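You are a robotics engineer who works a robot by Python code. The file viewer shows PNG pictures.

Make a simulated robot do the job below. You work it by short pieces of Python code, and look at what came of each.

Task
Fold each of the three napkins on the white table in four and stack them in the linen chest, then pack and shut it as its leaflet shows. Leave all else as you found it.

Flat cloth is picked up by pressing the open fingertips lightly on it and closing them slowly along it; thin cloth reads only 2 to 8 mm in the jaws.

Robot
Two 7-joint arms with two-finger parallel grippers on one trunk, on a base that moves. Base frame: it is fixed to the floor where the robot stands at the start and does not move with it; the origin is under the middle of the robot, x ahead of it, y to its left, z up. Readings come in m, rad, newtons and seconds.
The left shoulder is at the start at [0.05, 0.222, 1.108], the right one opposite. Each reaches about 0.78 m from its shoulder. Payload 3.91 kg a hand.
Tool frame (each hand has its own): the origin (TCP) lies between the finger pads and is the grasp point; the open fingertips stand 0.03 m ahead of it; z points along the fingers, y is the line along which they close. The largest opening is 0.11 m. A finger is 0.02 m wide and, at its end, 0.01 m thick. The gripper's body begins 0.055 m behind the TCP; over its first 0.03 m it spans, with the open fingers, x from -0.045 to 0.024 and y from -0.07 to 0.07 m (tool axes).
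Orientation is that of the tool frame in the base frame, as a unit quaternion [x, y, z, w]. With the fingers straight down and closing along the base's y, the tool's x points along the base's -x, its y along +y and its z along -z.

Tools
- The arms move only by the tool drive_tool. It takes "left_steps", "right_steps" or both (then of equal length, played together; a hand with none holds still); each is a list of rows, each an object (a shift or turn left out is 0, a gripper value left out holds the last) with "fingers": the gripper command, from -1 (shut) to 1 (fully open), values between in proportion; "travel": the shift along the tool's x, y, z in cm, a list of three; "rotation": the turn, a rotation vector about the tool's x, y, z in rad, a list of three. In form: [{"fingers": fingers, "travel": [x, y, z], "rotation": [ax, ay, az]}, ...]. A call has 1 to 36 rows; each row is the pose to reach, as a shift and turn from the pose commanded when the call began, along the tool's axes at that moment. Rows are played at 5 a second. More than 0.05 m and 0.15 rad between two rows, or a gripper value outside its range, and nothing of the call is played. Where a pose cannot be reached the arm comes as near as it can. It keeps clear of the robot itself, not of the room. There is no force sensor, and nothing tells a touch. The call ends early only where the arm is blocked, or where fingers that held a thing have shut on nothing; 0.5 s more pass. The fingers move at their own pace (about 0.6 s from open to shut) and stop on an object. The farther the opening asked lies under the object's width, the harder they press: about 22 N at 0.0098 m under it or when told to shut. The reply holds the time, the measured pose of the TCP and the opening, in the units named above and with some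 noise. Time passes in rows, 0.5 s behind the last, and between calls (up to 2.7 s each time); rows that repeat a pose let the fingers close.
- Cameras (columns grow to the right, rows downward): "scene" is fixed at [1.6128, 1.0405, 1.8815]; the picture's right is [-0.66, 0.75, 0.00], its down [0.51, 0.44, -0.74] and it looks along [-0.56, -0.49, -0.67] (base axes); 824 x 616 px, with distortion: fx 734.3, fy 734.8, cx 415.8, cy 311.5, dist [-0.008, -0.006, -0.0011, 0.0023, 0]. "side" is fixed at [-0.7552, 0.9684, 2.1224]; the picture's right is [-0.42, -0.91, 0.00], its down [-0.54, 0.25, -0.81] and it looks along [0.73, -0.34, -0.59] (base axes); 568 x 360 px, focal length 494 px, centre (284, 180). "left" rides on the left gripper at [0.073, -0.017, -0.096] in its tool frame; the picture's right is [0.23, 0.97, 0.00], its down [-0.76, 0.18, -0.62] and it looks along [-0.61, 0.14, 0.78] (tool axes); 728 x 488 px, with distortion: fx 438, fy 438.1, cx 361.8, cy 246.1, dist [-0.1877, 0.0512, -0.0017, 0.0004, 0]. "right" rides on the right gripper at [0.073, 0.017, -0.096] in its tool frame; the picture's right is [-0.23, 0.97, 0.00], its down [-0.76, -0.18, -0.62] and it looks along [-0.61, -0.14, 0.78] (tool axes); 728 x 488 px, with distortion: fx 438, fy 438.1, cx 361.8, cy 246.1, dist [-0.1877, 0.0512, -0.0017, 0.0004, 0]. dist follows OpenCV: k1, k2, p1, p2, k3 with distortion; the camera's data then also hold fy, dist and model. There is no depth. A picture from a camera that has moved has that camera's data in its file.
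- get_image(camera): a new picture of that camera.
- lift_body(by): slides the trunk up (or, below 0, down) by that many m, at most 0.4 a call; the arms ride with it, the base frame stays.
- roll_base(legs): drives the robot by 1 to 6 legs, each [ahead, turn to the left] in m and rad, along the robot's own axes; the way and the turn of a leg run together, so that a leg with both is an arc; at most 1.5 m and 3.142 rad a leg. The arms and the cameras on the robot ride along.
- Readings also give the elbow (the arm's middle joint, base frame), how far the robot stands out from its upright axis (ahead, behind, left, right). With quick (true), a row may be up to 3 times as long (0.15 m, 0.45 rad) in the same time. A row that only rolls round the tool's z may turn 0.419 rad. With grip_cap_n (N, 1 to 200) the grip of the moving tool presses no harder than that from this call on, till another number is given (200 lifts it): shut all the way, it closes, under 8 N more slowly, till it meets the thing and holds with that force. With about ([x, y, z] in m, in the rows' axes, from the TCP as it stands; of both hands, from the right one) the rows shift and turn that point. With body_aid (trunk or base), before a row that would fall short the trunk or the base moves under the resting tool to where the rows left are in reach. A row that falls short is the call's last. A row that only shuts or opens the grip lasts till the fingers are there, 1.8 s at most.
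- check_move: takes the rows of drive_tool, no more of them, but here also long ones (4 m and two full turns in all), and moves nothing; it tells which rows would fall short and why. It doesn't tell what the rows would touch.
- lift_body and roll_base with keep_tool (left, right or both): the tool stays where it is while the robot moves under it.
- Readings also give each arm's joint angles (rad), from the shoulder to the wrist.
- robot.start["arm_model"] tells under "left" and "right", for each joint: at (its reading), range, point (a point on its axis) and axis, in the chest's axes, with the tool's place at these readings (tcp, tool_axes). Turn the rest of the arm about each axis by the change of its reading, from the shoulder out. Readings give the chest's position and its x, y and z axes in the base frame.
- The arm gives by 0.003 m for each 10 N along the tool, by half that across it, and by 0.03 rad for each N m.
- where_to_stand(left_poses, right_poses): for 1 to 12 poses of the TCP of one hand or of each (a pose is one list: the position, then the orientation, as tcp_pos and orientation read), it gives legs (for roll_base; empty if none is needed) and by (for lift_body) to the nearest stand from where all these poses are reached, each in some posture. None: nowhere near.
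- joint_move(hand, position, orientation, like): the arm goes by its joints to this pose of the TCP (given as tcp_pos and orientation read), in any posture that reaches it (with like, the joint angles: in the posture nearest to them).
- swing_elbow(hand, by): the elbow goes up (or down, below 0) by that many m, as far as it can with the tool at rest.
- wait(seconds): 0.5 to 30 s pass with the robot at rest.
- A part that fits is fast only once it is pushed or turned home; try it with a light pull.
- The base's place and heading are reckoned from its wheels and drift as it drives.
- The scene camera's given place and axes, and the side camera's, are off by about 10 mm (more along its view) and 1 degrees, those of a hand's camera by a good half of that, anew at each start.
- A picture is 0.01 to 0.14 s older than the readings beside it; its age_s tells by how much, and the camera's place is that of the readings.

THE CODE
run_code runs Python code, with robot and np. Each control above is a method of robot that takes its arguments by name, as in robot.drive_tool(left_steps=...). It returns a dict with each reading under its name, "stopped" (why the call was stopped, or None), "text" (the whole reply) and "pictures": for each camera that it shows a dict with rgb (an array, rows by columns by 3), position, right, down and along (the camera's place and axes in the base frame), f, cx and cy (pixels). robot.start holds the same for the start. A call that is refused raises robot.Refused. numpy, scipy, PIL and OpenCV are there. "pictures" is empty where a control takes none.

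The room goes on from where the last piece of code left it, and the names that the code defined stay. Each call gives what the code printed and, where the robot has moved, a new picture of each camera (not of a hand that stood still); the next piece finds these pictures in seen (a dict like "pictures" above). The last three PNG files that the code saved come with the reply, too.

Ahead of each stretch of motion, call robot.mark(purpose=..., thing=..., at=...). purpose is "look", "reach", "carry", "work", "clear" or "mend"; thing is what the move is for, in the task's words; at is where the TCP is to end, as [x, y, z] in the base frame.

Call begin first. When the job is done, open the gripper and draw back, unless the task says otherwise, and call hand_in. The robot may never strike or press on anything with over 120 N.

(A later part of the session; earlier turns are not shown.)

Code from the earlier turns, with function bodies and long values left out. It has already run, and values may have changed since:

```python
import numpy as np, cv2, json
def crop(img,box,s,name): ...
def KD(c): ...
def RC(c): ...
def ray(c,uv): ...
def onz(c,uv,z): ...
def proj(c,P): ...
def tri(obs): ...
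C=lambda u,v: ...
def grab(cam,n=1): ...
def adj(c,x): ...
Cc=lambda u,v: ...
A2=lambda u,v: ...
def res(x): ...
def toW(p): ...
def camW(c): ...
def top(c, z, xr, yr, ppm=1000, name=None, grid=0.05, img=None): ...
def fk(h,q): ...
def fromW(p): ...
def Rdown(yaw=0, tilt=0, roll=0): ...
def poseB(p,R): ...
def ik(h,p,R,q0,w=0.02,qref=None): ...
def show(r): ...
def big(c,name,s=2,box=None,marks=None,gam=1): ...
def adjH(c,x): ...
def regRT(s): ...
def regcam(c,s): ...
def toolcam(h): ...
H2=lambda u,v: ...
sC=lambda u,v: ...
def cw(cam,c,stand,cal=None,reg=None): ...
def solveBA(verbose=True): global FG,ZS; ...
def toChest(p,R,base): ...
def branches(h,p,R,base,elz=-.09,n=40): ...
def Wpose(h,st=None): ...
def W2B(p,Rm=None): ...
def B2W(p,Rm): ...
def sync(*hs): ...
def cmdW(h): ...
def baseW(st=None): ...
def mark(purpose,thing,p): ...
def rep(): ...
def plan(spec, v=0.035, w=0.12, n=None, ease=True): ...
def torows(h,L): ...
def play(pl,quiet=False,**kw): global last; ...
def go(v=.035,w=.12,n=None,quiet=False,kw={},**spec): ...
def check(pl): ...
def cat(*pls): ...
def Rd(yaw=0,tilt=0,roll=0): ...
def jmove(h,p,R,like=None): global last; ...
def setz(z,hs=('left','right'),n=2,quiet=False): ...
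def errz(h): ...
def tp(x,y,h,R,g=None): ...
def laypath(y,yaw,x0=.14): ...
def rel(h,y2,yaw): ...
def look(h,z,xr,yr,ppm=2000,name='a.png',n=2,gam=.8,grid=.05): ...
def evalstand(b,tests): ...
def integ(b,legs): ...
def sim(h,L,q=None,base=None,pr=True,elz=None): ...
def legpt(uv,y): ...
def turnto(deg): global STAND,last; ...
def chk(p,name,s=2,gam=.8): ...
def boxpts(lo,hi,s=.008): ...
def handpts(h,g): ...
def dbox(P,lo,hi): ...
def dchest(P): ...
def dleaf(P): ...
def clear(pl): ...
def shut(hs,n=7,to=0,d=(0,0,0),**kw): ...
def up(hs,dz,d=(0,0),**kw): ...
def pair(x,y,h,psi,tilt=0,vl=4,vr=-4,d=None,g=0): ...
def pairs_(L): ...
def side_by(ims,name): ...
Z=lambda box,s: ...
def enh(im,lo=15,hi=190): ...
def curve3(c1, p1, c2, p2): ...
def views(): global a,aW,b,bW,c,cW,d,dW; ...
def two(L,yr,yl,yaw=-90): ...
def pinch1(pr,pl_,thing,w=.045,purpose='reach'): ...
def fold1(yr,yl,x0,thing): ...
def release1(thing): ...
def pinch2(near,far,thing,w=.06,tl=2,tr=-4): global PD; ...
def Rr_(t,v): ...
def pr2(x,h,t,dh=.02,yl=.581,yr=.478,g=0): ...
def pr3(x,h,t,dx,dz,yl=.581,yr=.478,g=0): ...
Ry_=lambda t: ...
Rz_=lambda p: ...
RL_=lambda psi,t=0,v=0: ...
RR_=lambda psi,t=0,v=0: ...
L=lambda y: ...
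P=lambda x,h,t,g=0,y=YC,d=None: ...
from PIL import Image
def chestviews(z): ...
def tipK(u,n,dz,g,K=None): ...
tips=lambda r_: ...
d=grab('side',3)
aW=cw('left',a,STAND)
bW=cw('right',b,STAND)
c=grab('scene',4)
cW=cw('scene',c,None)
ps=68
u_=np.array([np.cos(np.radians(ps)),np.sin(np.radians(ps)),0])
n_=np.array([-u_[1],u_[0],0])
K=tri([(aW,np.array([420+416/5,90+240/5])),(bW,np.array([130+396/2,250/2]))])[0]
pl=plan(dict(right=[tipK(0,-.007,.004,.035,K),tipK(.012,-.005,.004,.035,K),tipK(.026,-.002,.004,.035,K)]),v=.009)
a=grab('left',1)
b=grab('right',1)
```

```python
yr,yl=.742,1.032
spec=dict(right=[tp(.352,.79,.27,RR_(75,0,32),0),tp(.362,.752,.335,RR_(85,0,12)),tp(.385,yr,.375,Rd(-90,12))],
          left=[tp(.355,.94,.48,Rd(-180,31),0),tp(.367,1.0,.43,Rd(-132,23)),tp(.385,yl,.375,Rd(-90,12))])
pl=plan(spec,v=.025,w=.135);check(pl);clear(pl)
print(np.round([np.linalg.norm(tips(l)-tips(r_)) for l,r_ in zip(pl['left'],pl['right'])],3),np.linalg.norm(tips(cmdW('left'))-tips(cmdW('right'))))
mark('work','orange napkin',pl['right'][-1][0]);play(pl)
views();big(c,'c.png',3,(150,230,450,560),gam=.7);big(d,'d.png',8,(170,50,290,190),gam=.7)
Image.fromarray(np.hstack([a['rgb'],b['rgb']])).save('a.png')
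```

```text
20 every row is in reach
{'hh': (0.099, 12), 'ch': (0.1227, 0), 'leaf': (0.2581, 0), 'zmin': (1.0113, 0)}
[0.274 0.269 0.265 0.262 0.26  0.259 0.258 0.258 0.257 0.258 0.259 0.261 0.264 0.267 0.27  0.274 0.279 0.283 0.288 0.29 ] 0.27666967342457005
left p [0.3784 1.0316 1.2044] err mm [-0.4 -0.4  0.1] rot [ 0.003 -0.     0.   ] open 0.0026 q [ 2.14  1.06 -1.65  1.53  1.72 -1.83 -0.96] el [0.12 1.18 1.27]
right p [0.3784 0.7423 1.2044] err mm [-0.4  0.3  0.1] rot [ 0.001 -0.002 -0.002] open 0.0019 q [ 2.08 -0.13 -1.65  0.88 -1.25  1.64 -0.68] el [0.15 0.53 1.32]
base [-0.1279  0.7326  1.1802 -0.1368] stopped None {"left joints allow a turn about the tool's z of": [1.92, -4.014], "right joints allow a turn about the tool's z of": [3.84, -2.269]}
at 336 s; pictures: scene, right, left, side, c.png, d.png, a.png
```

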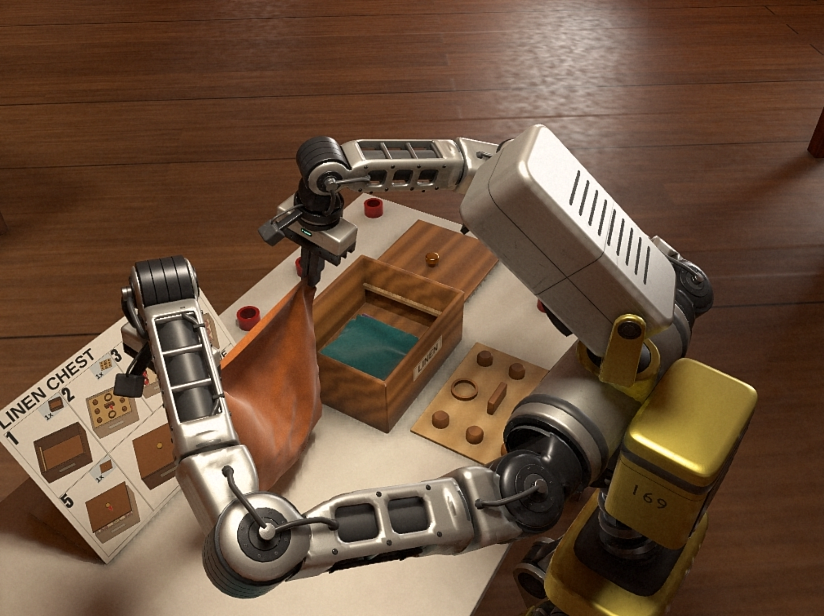

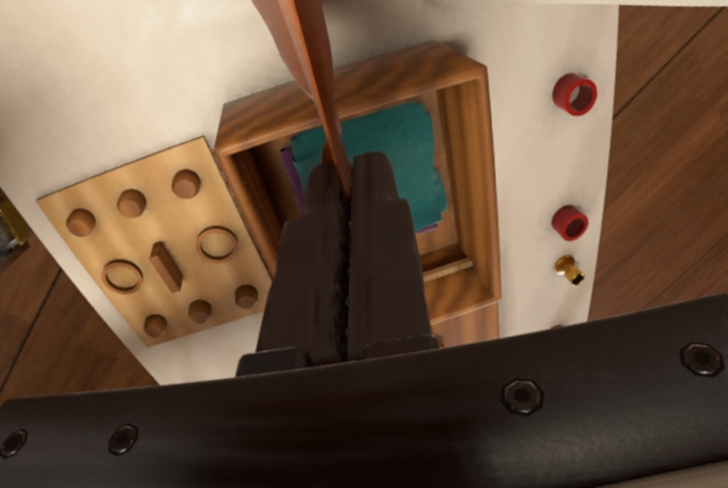

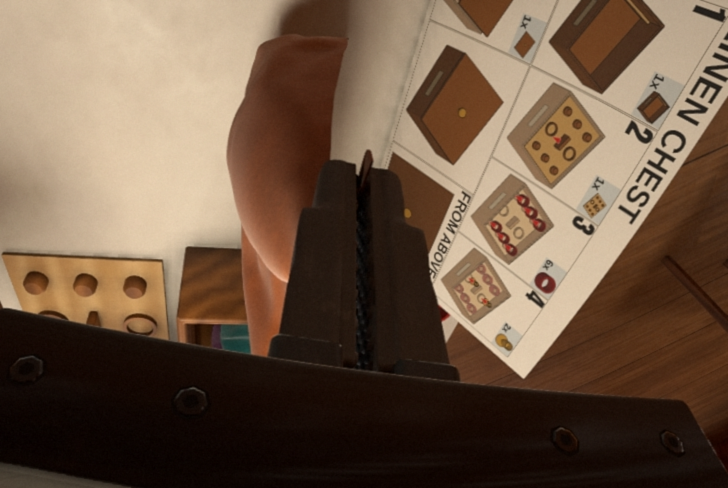

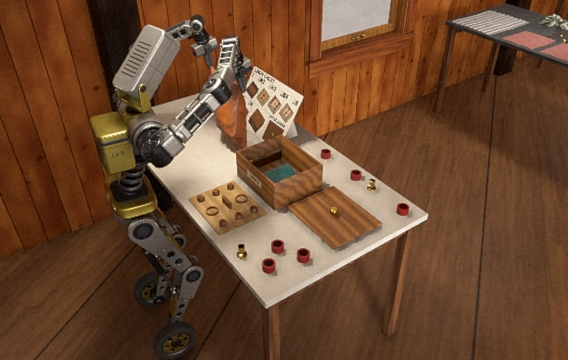

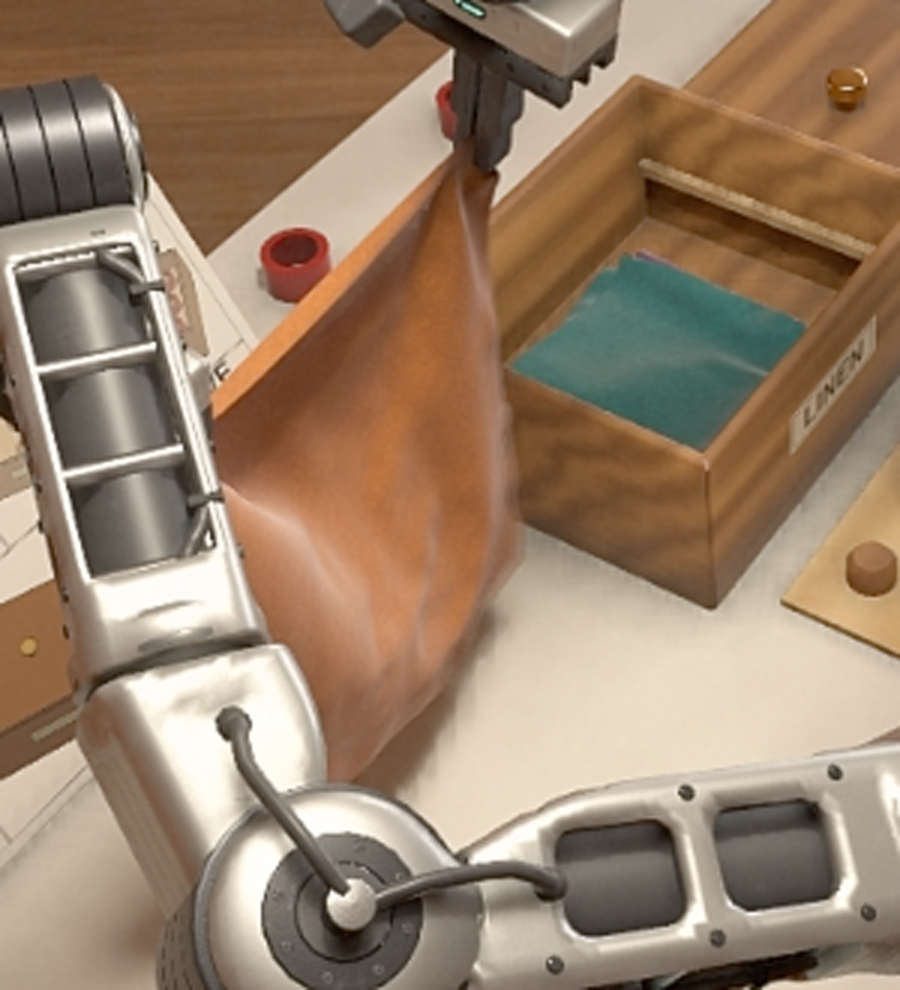

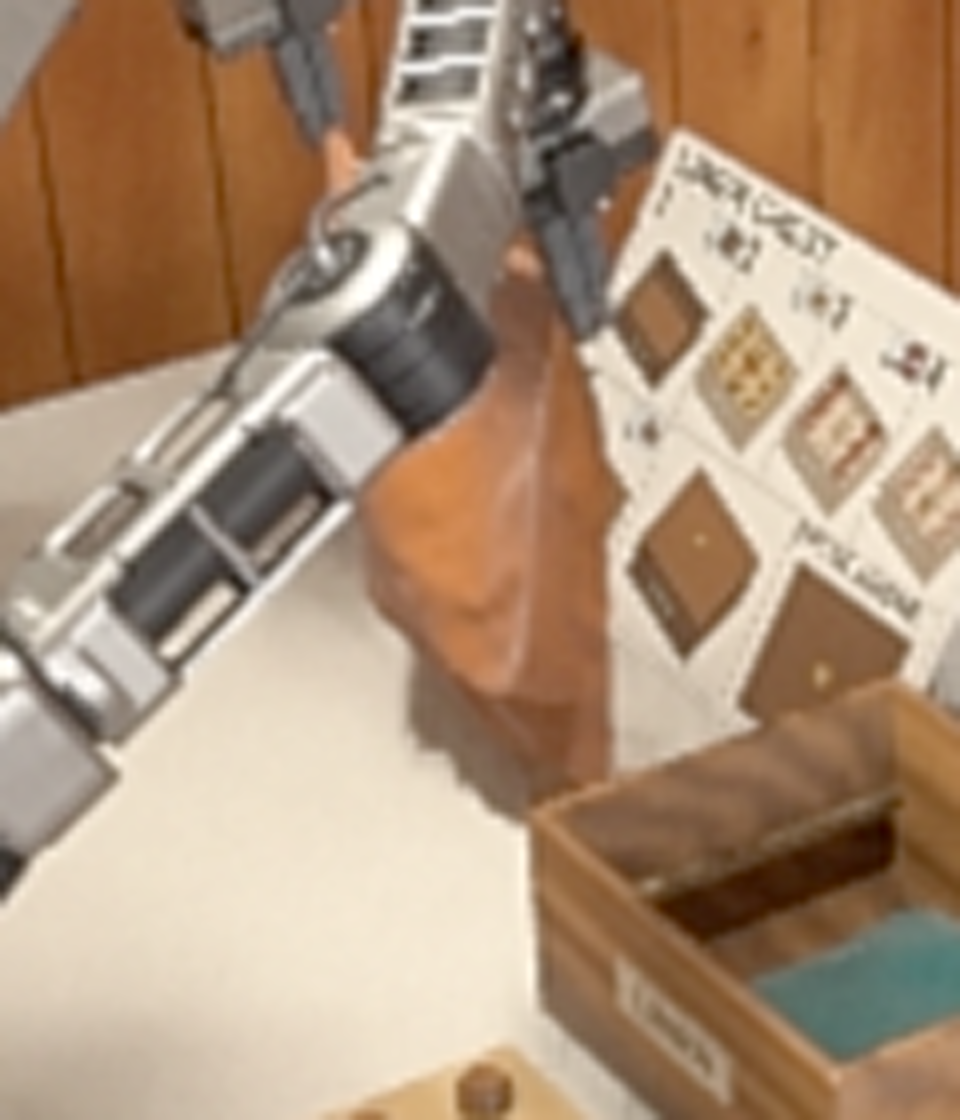

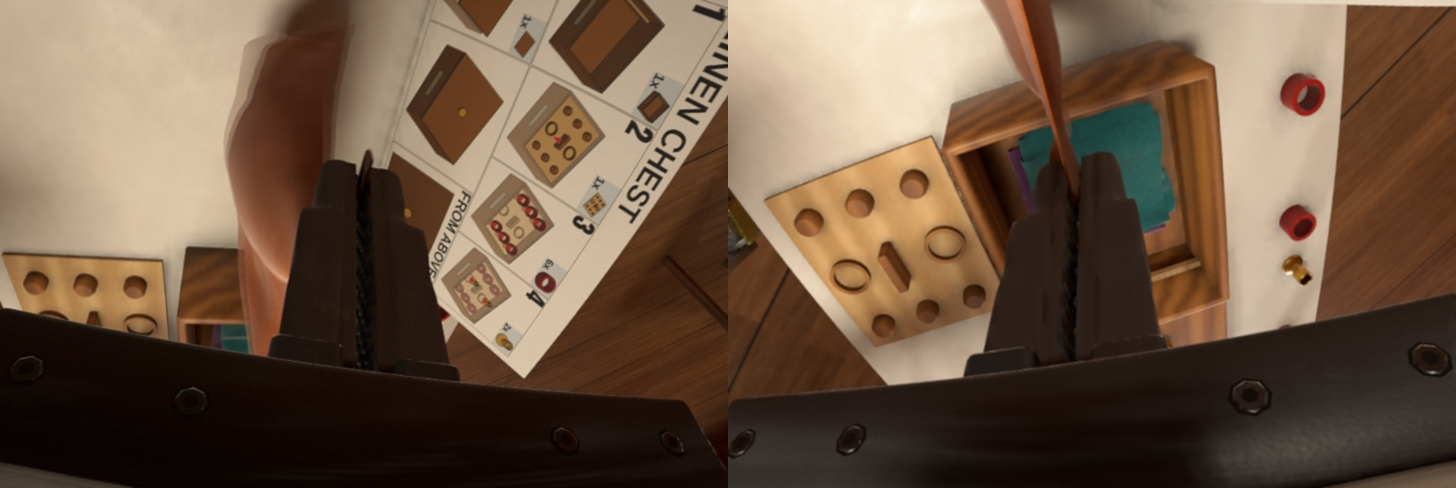

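```python
yr,yl=.742,1.035
lay=two([(.435,.35,15),(.425,.305,13),(.355,.245,4),(.25,.15,-8),(.145,.06,-20),(.085,.022,-28)],yr,yl)
pl=plan(lay,v=.024);check(pl);clear(pl)
mark('work','orange napkin',pl['right'][-1][0]);play(pl)
views();big(c,'c.png',3,(150,380,520,616),gam=.7);big(d,'d.png',8,(140,100,260,200),gam=.7)
Image.fromarray(np.hstack([a['rgb'],b['rgb']])).save('a.png')
```

```text
24 every row is in reach
{'hh': (0.1414, 0), 'ch': (0.0323, 18), 'leaf': (0.2406, 4), 'zmin': (0.8173, 23)}
left p [0.0982 1.0344 0.8487] err mm [-0.8 -0.6  0.2] rot [-0.003 -0.001 -0.   ] open 0.0026 q [ 1.5   1.46 -2.16  2.2   1.55 -1.35 -0.73] el [0.04 1.23 1.17]
right p [0.0996 0.7425 0.8483] err mm [ 0.6  0.5 -0.2] rot [ 0.001 -0.006  0.   ] open 0.0019 q [ 1.44  0.02 -2.    1.72 -1.25  1.19 -0.14] el [0.19 0.48 1.13]
base [-0.1279  0.7326  1.1805 -0.1368] stopped None {"left joints allow a turn about the tool's z of": [2.269, -3.665], "right joints allow a turn about the tool's z of": [3.665, -2.793]}
at 342 s; pictures: scene, right, left, side, c.png, d.png, a.png
```

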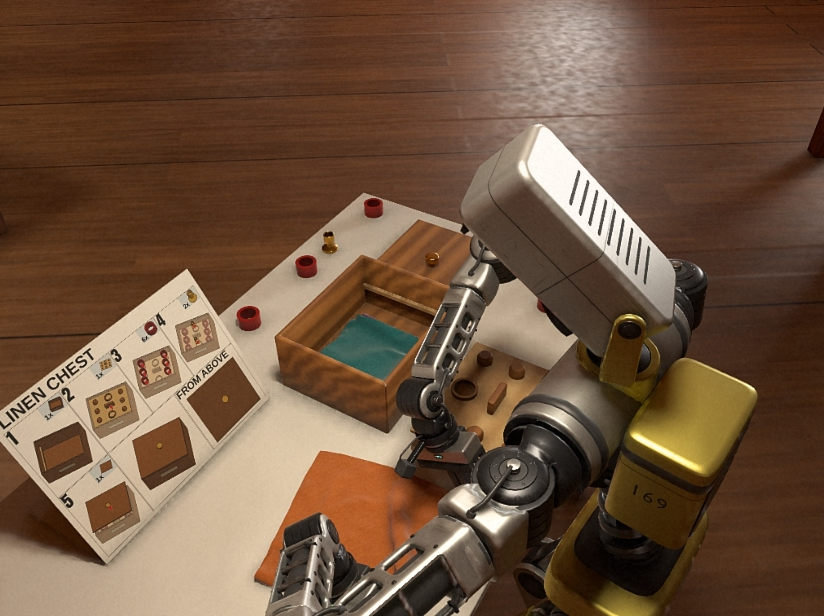

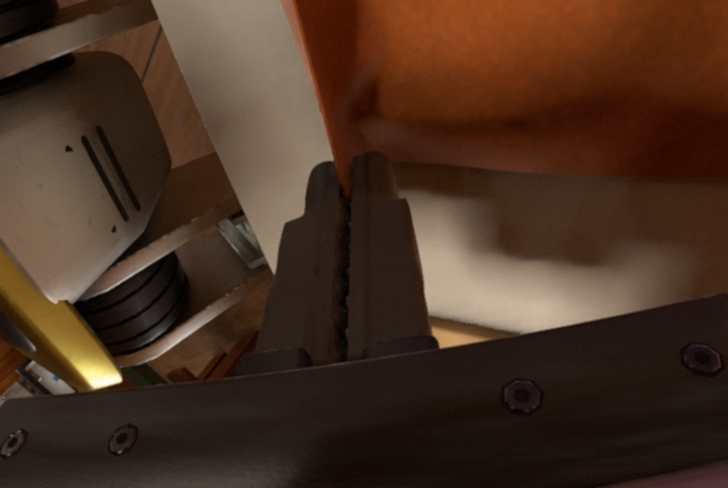

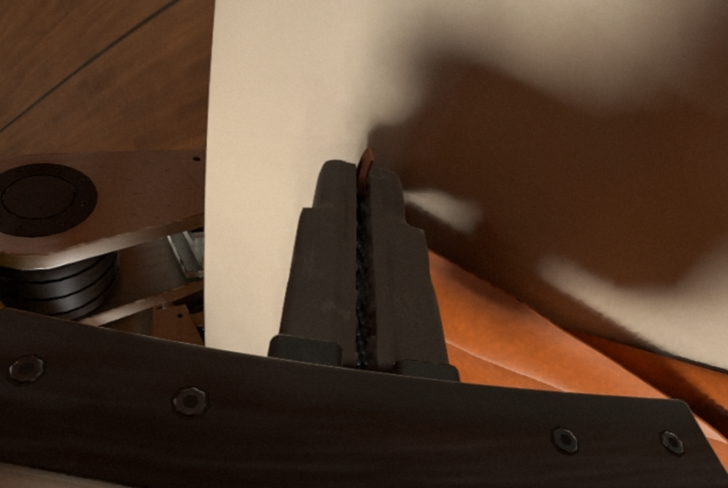

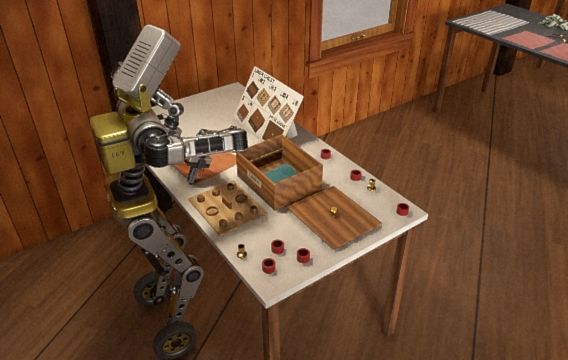

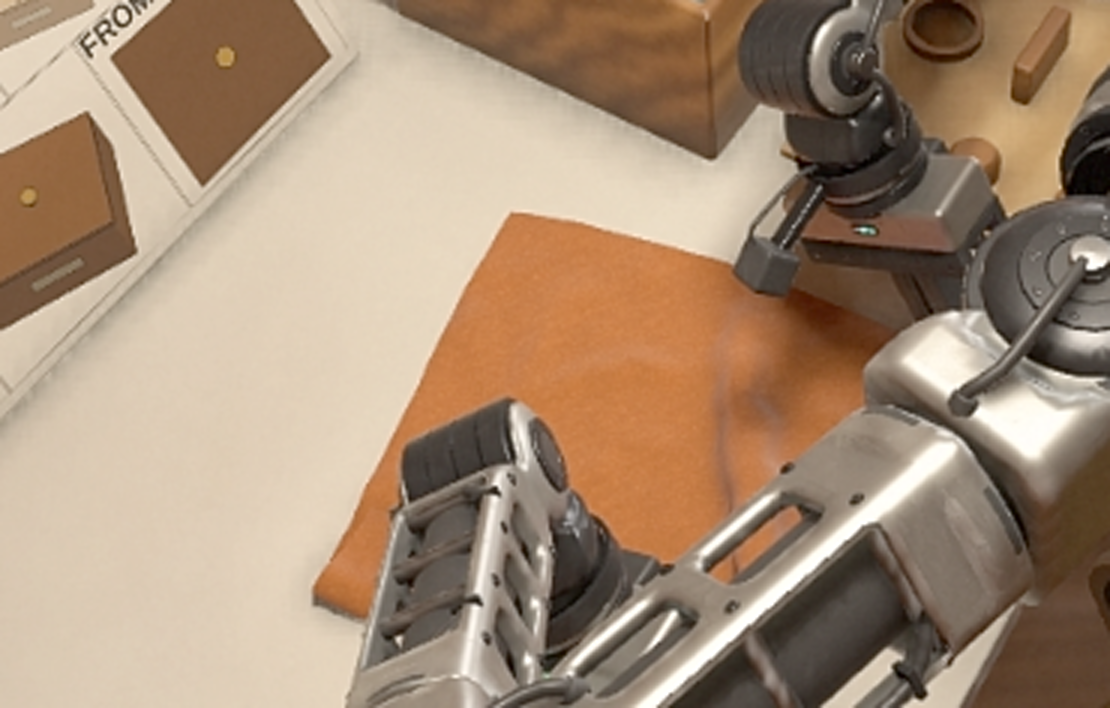

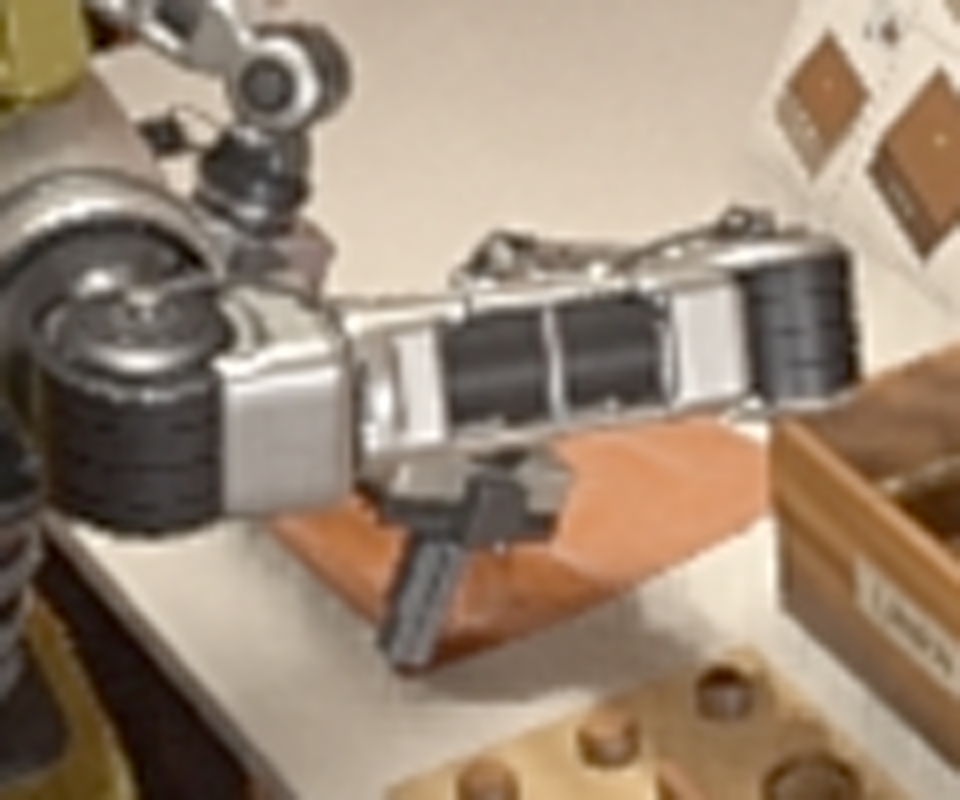

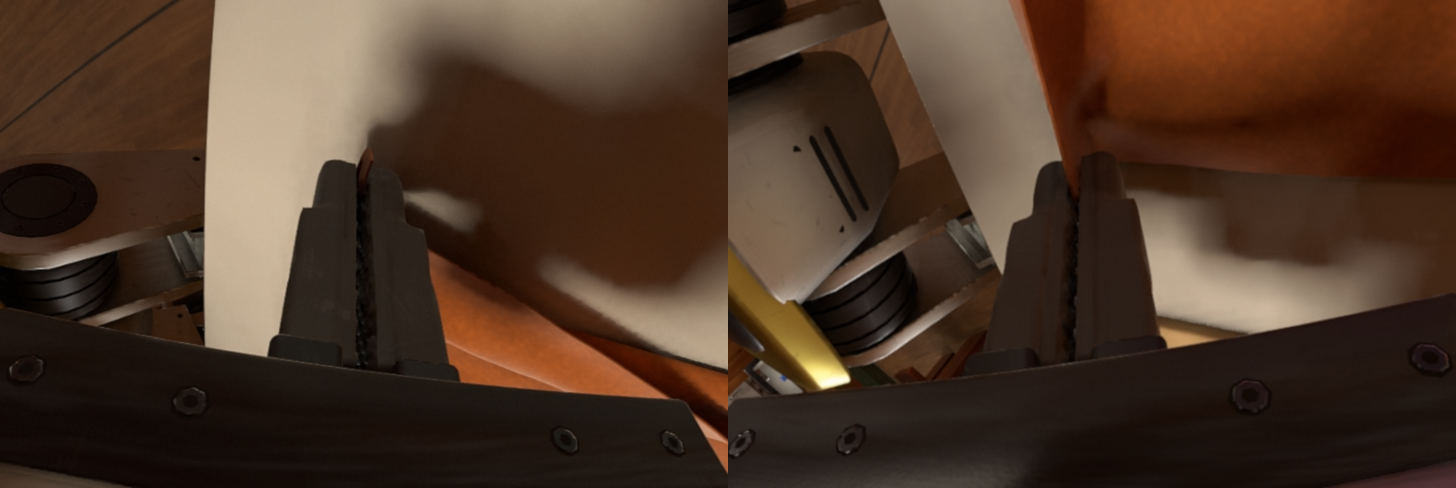

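```python
rep();views()
top(cW,.803,(.02,.45),(.68,1.12),2000,'c.png',.05,img=(255*(c['rgb']/255.)**.7).astype(np.uint8))
top(aW,.803,(.02,.45),(.68,1.12),2000,'b.png',.05,img=(255*(a['rgb']/255.)**.6).astype(np.uint8))
big(a,'a.png',4,(400,200,728,488),gam=.6)
```

```text
left p [0.0982 1.0344 0.8487] err mm [-0.8 -0.6  0.2] rot [-0.003 -0.001 -0.   ] open 0.0026 q [ 1.5   1.46 -2.16  2.2   1.55 -1.35 -0.73] el [0.04 1.23 1.17]
right p [0.0996 0.7425 0.8483] err mm [ 0.6  0.5 -0.2] rot [ 0.001 -0.006  0.   ] open 0.0019 q [ 1.44  0.02 -2.    1.72 -1.25  1.19 -0.14] el [0.19 0.48 1.13]
base [-0.1279  0.7326  1.1805 -0.1368] stopped None {"left joints allow a turn about the tool's z of": [2.269, -3.665], "right joints allow a turn about the tool's z of": [3.665, -2.793]}
at 342 s; pictures: c.png, b.png, a.png
```

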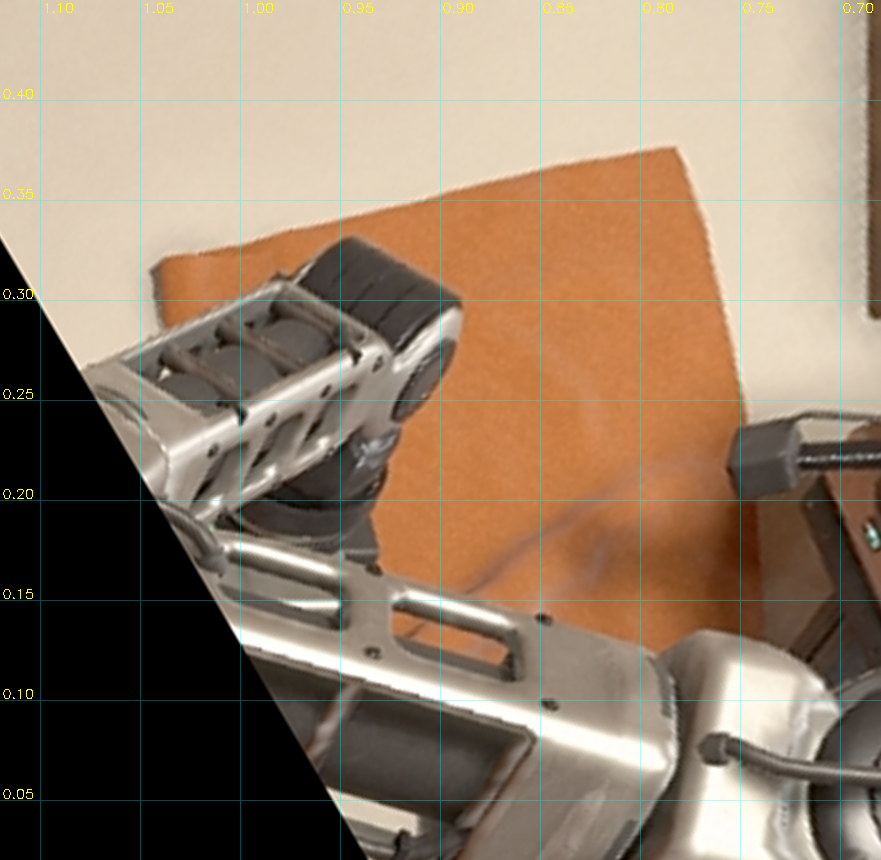

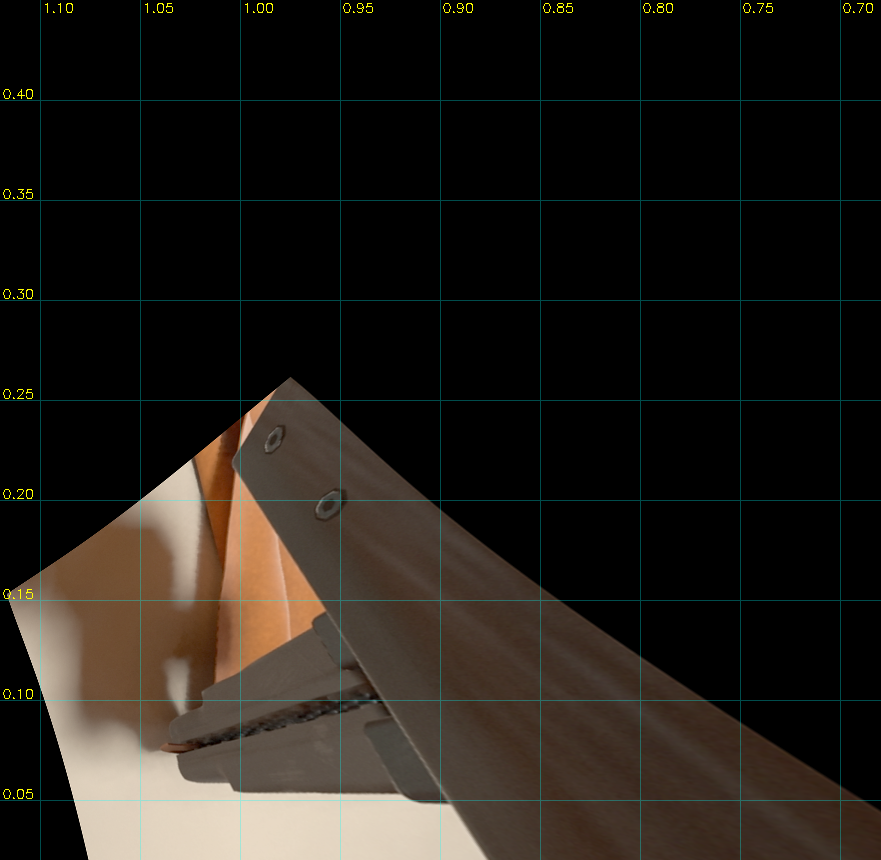

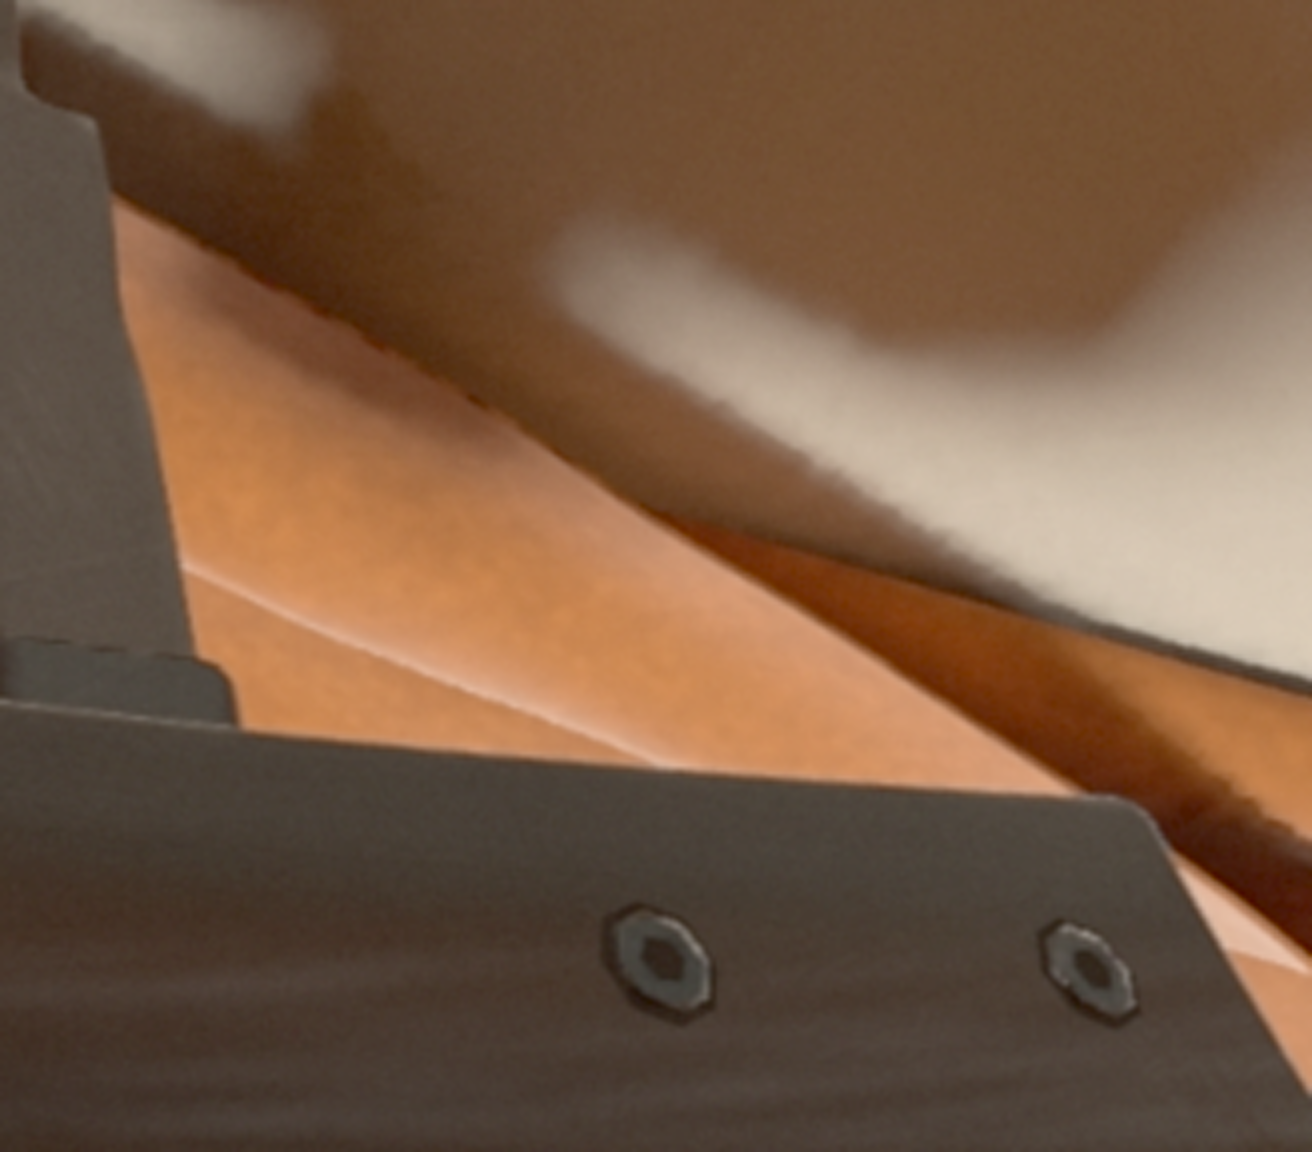

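```python
pr,Rr=cmdW('right');pL,RL=cmdW('left')
pl=plan(dict(right=[(pr+[-.006,-.001,-.002],Rr,.024),(pr+[-.014,-.004,.008],Rr,.035),(pr+[-.005,-.01,.06],Rd(-90,-20),.04),tp(.19,.73,.14,Rd(-90,-2),.045)],
  left=[(pL+[-.006,.002,-.002],RL,.024),(pL+[-.014,.008,.008],RL,.035),(pL+[-.005,.02,.065],Rd(-90,-20),.06),tp(.215,1.10,.19,Rd(-90),.10)]),v=[.004,.008,.025,.04]);check(pl);clear(pl)
mark('clear','orange napkin',pl['right'][-1][0]);play(pl)
views()
top(cW,.803,(.02,.45),(.68,1.12),2000,'c.png',.05,img=(255*(c['rgb']/255.)**.7).astype(np.uint8))
top(aW,.803,(.02,.45),(.68,1.12),2000,'b.png',.05,img=(255*(a['rgb']/255.)**.6).astype(np.uint8))
big(a,'a.png',1.8,gam=.6)
```

```text
11 every row is in reach
{'hh': (0.1439, 0), 'ch': (0.079, 10), 'leaf': (0.3275, 10), 'zmin': (0.8102, 1)}
left p [0.2152 1.0998 1.0206] err mm [ 0.2 -0.2  0.6] rot [ 0.002  0.002 -0.001] open 0.1003 q [ 1.82  1.71 -1.68  2.18  1.62 -1.7  -0.97] el [-0.03  1.24  1.17]
right p [0.1915 0.7297 0.9702] err mm [ 0.4 -0.3  0.2] rot [-0.002  0.003  0.001] open 0.0429 q [ 1.82  0.1  -1.86  1.87 -1.36  1.25 -0.01] el [0.18 0.46 1.25]
base [-0.128   0.7326  1.1792 -0.1368] stopped None {"left joints allow a turn about the tool's z of": [1.92, -3.84], "right joints allow a turn about the tool's z of": [3.665, -2.967]}
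at 345 s; pictures: scene, right, left, side, c.png, b.png, a.png
```

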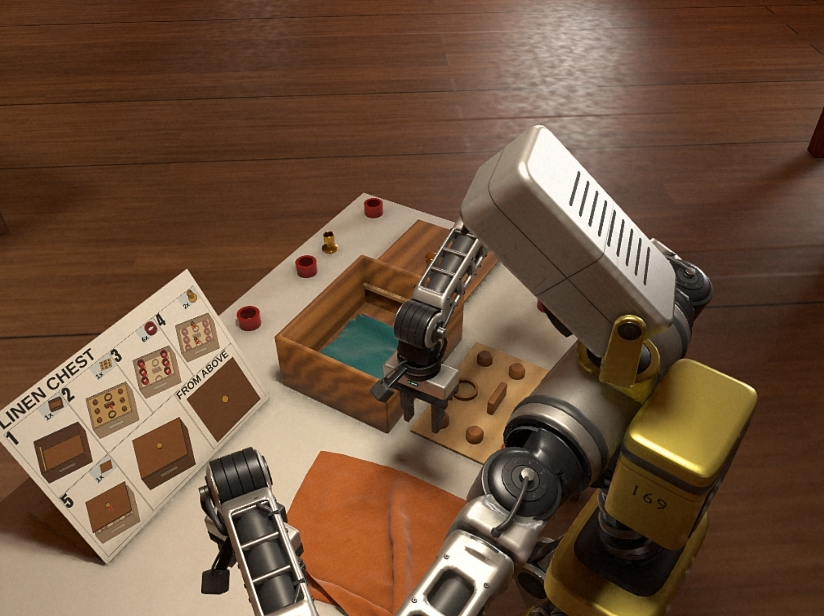

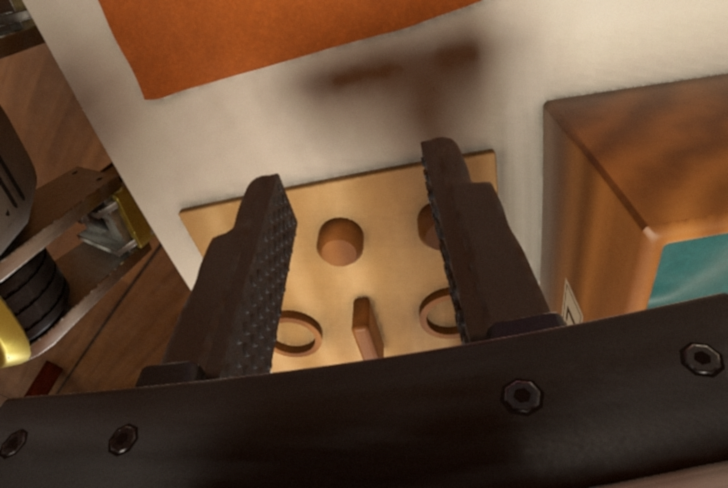

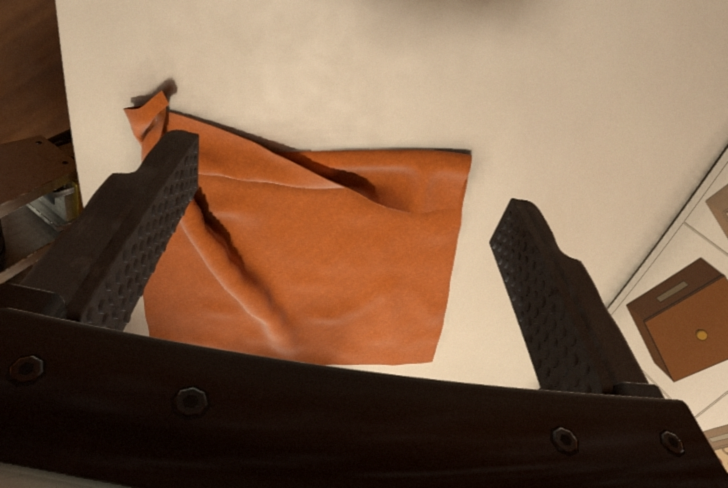

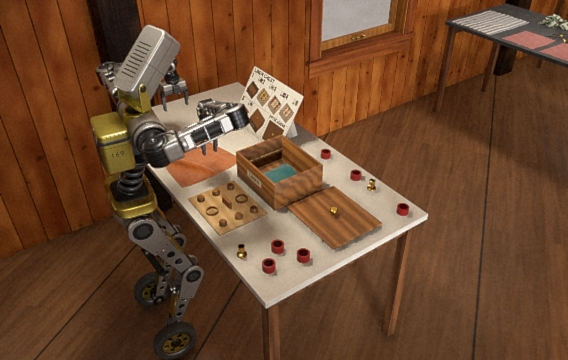

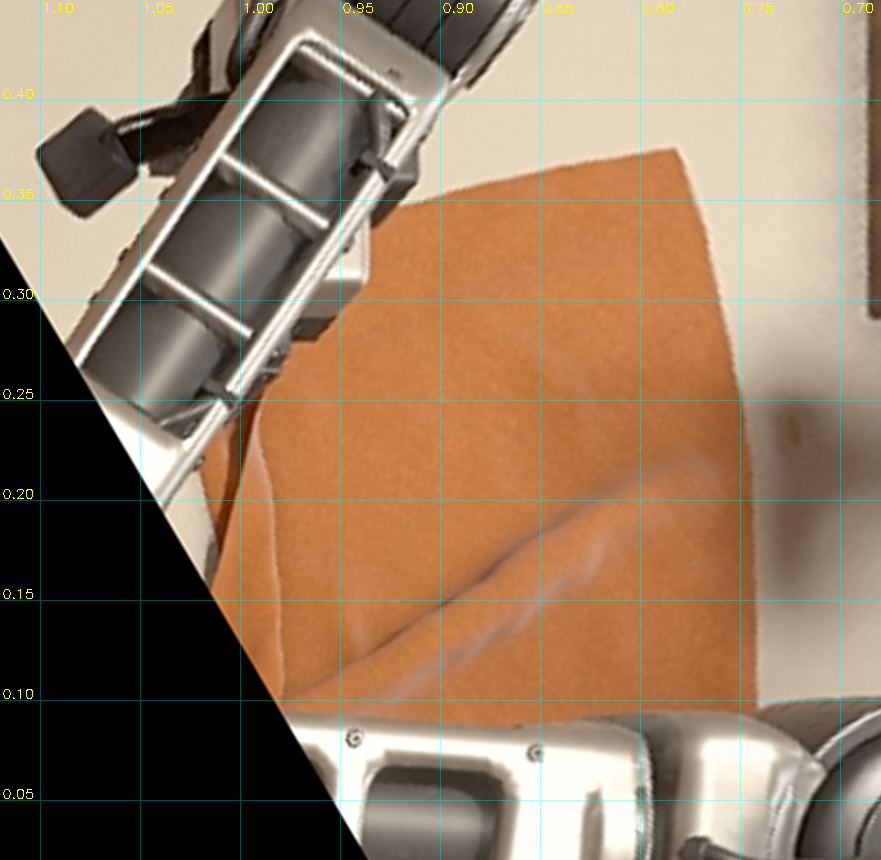

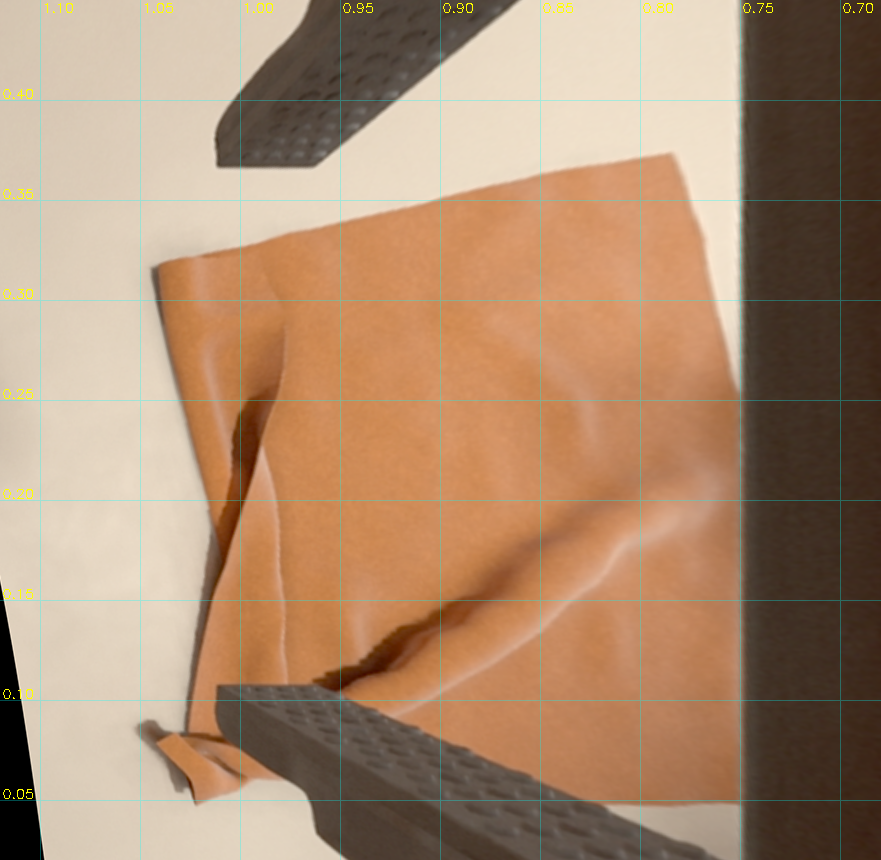

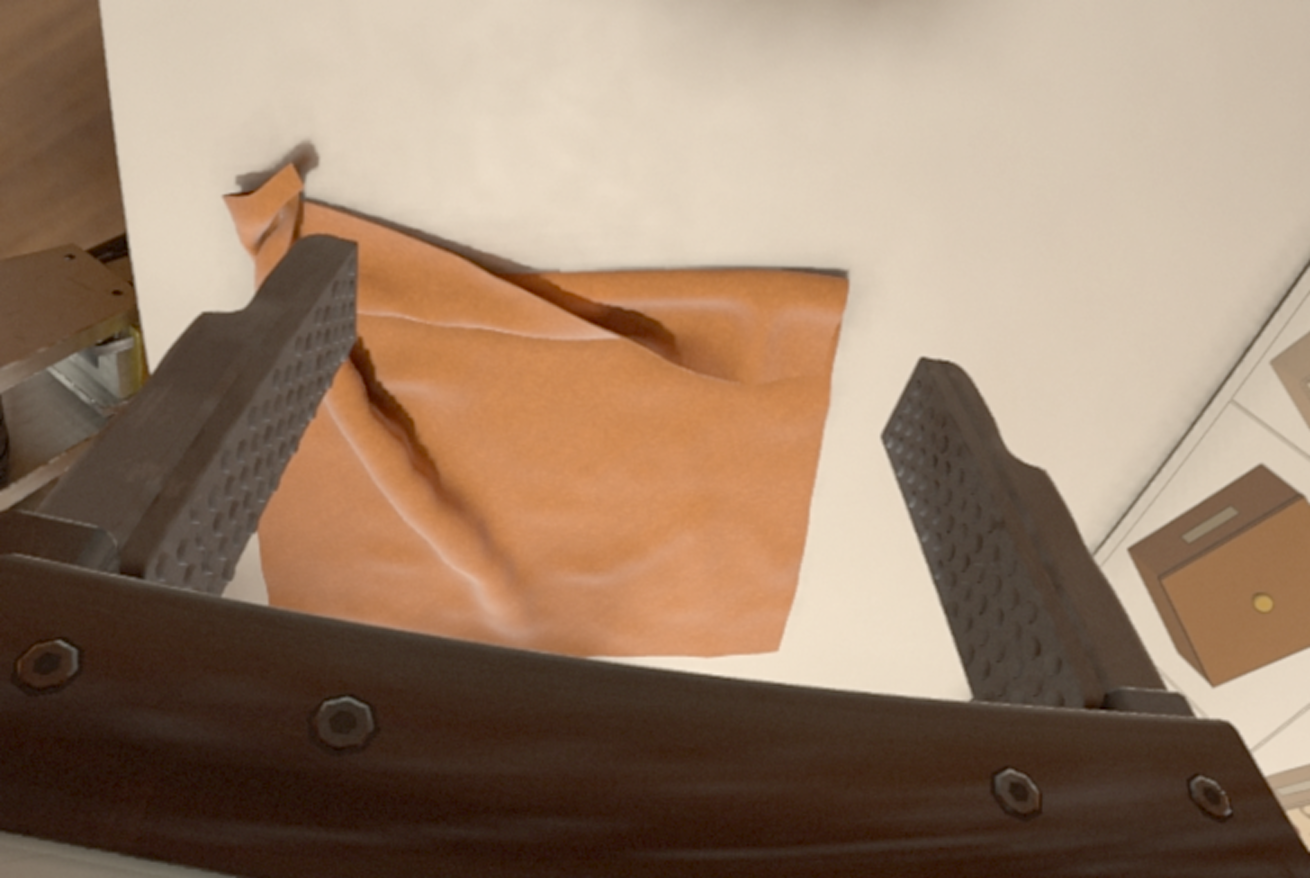

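```python
a=grab('left',12);big(a,'a.png',7,(105,65,305,260),gam=.7);big(a,'b.png',6,(270,125,490,260),gam=.7)
c=grab('scene',10);big(c,'c.png',7,(280,500,450,616),gam=.7)
```

```text
at 345 s; pictures: a.png, b.png, c.png
```

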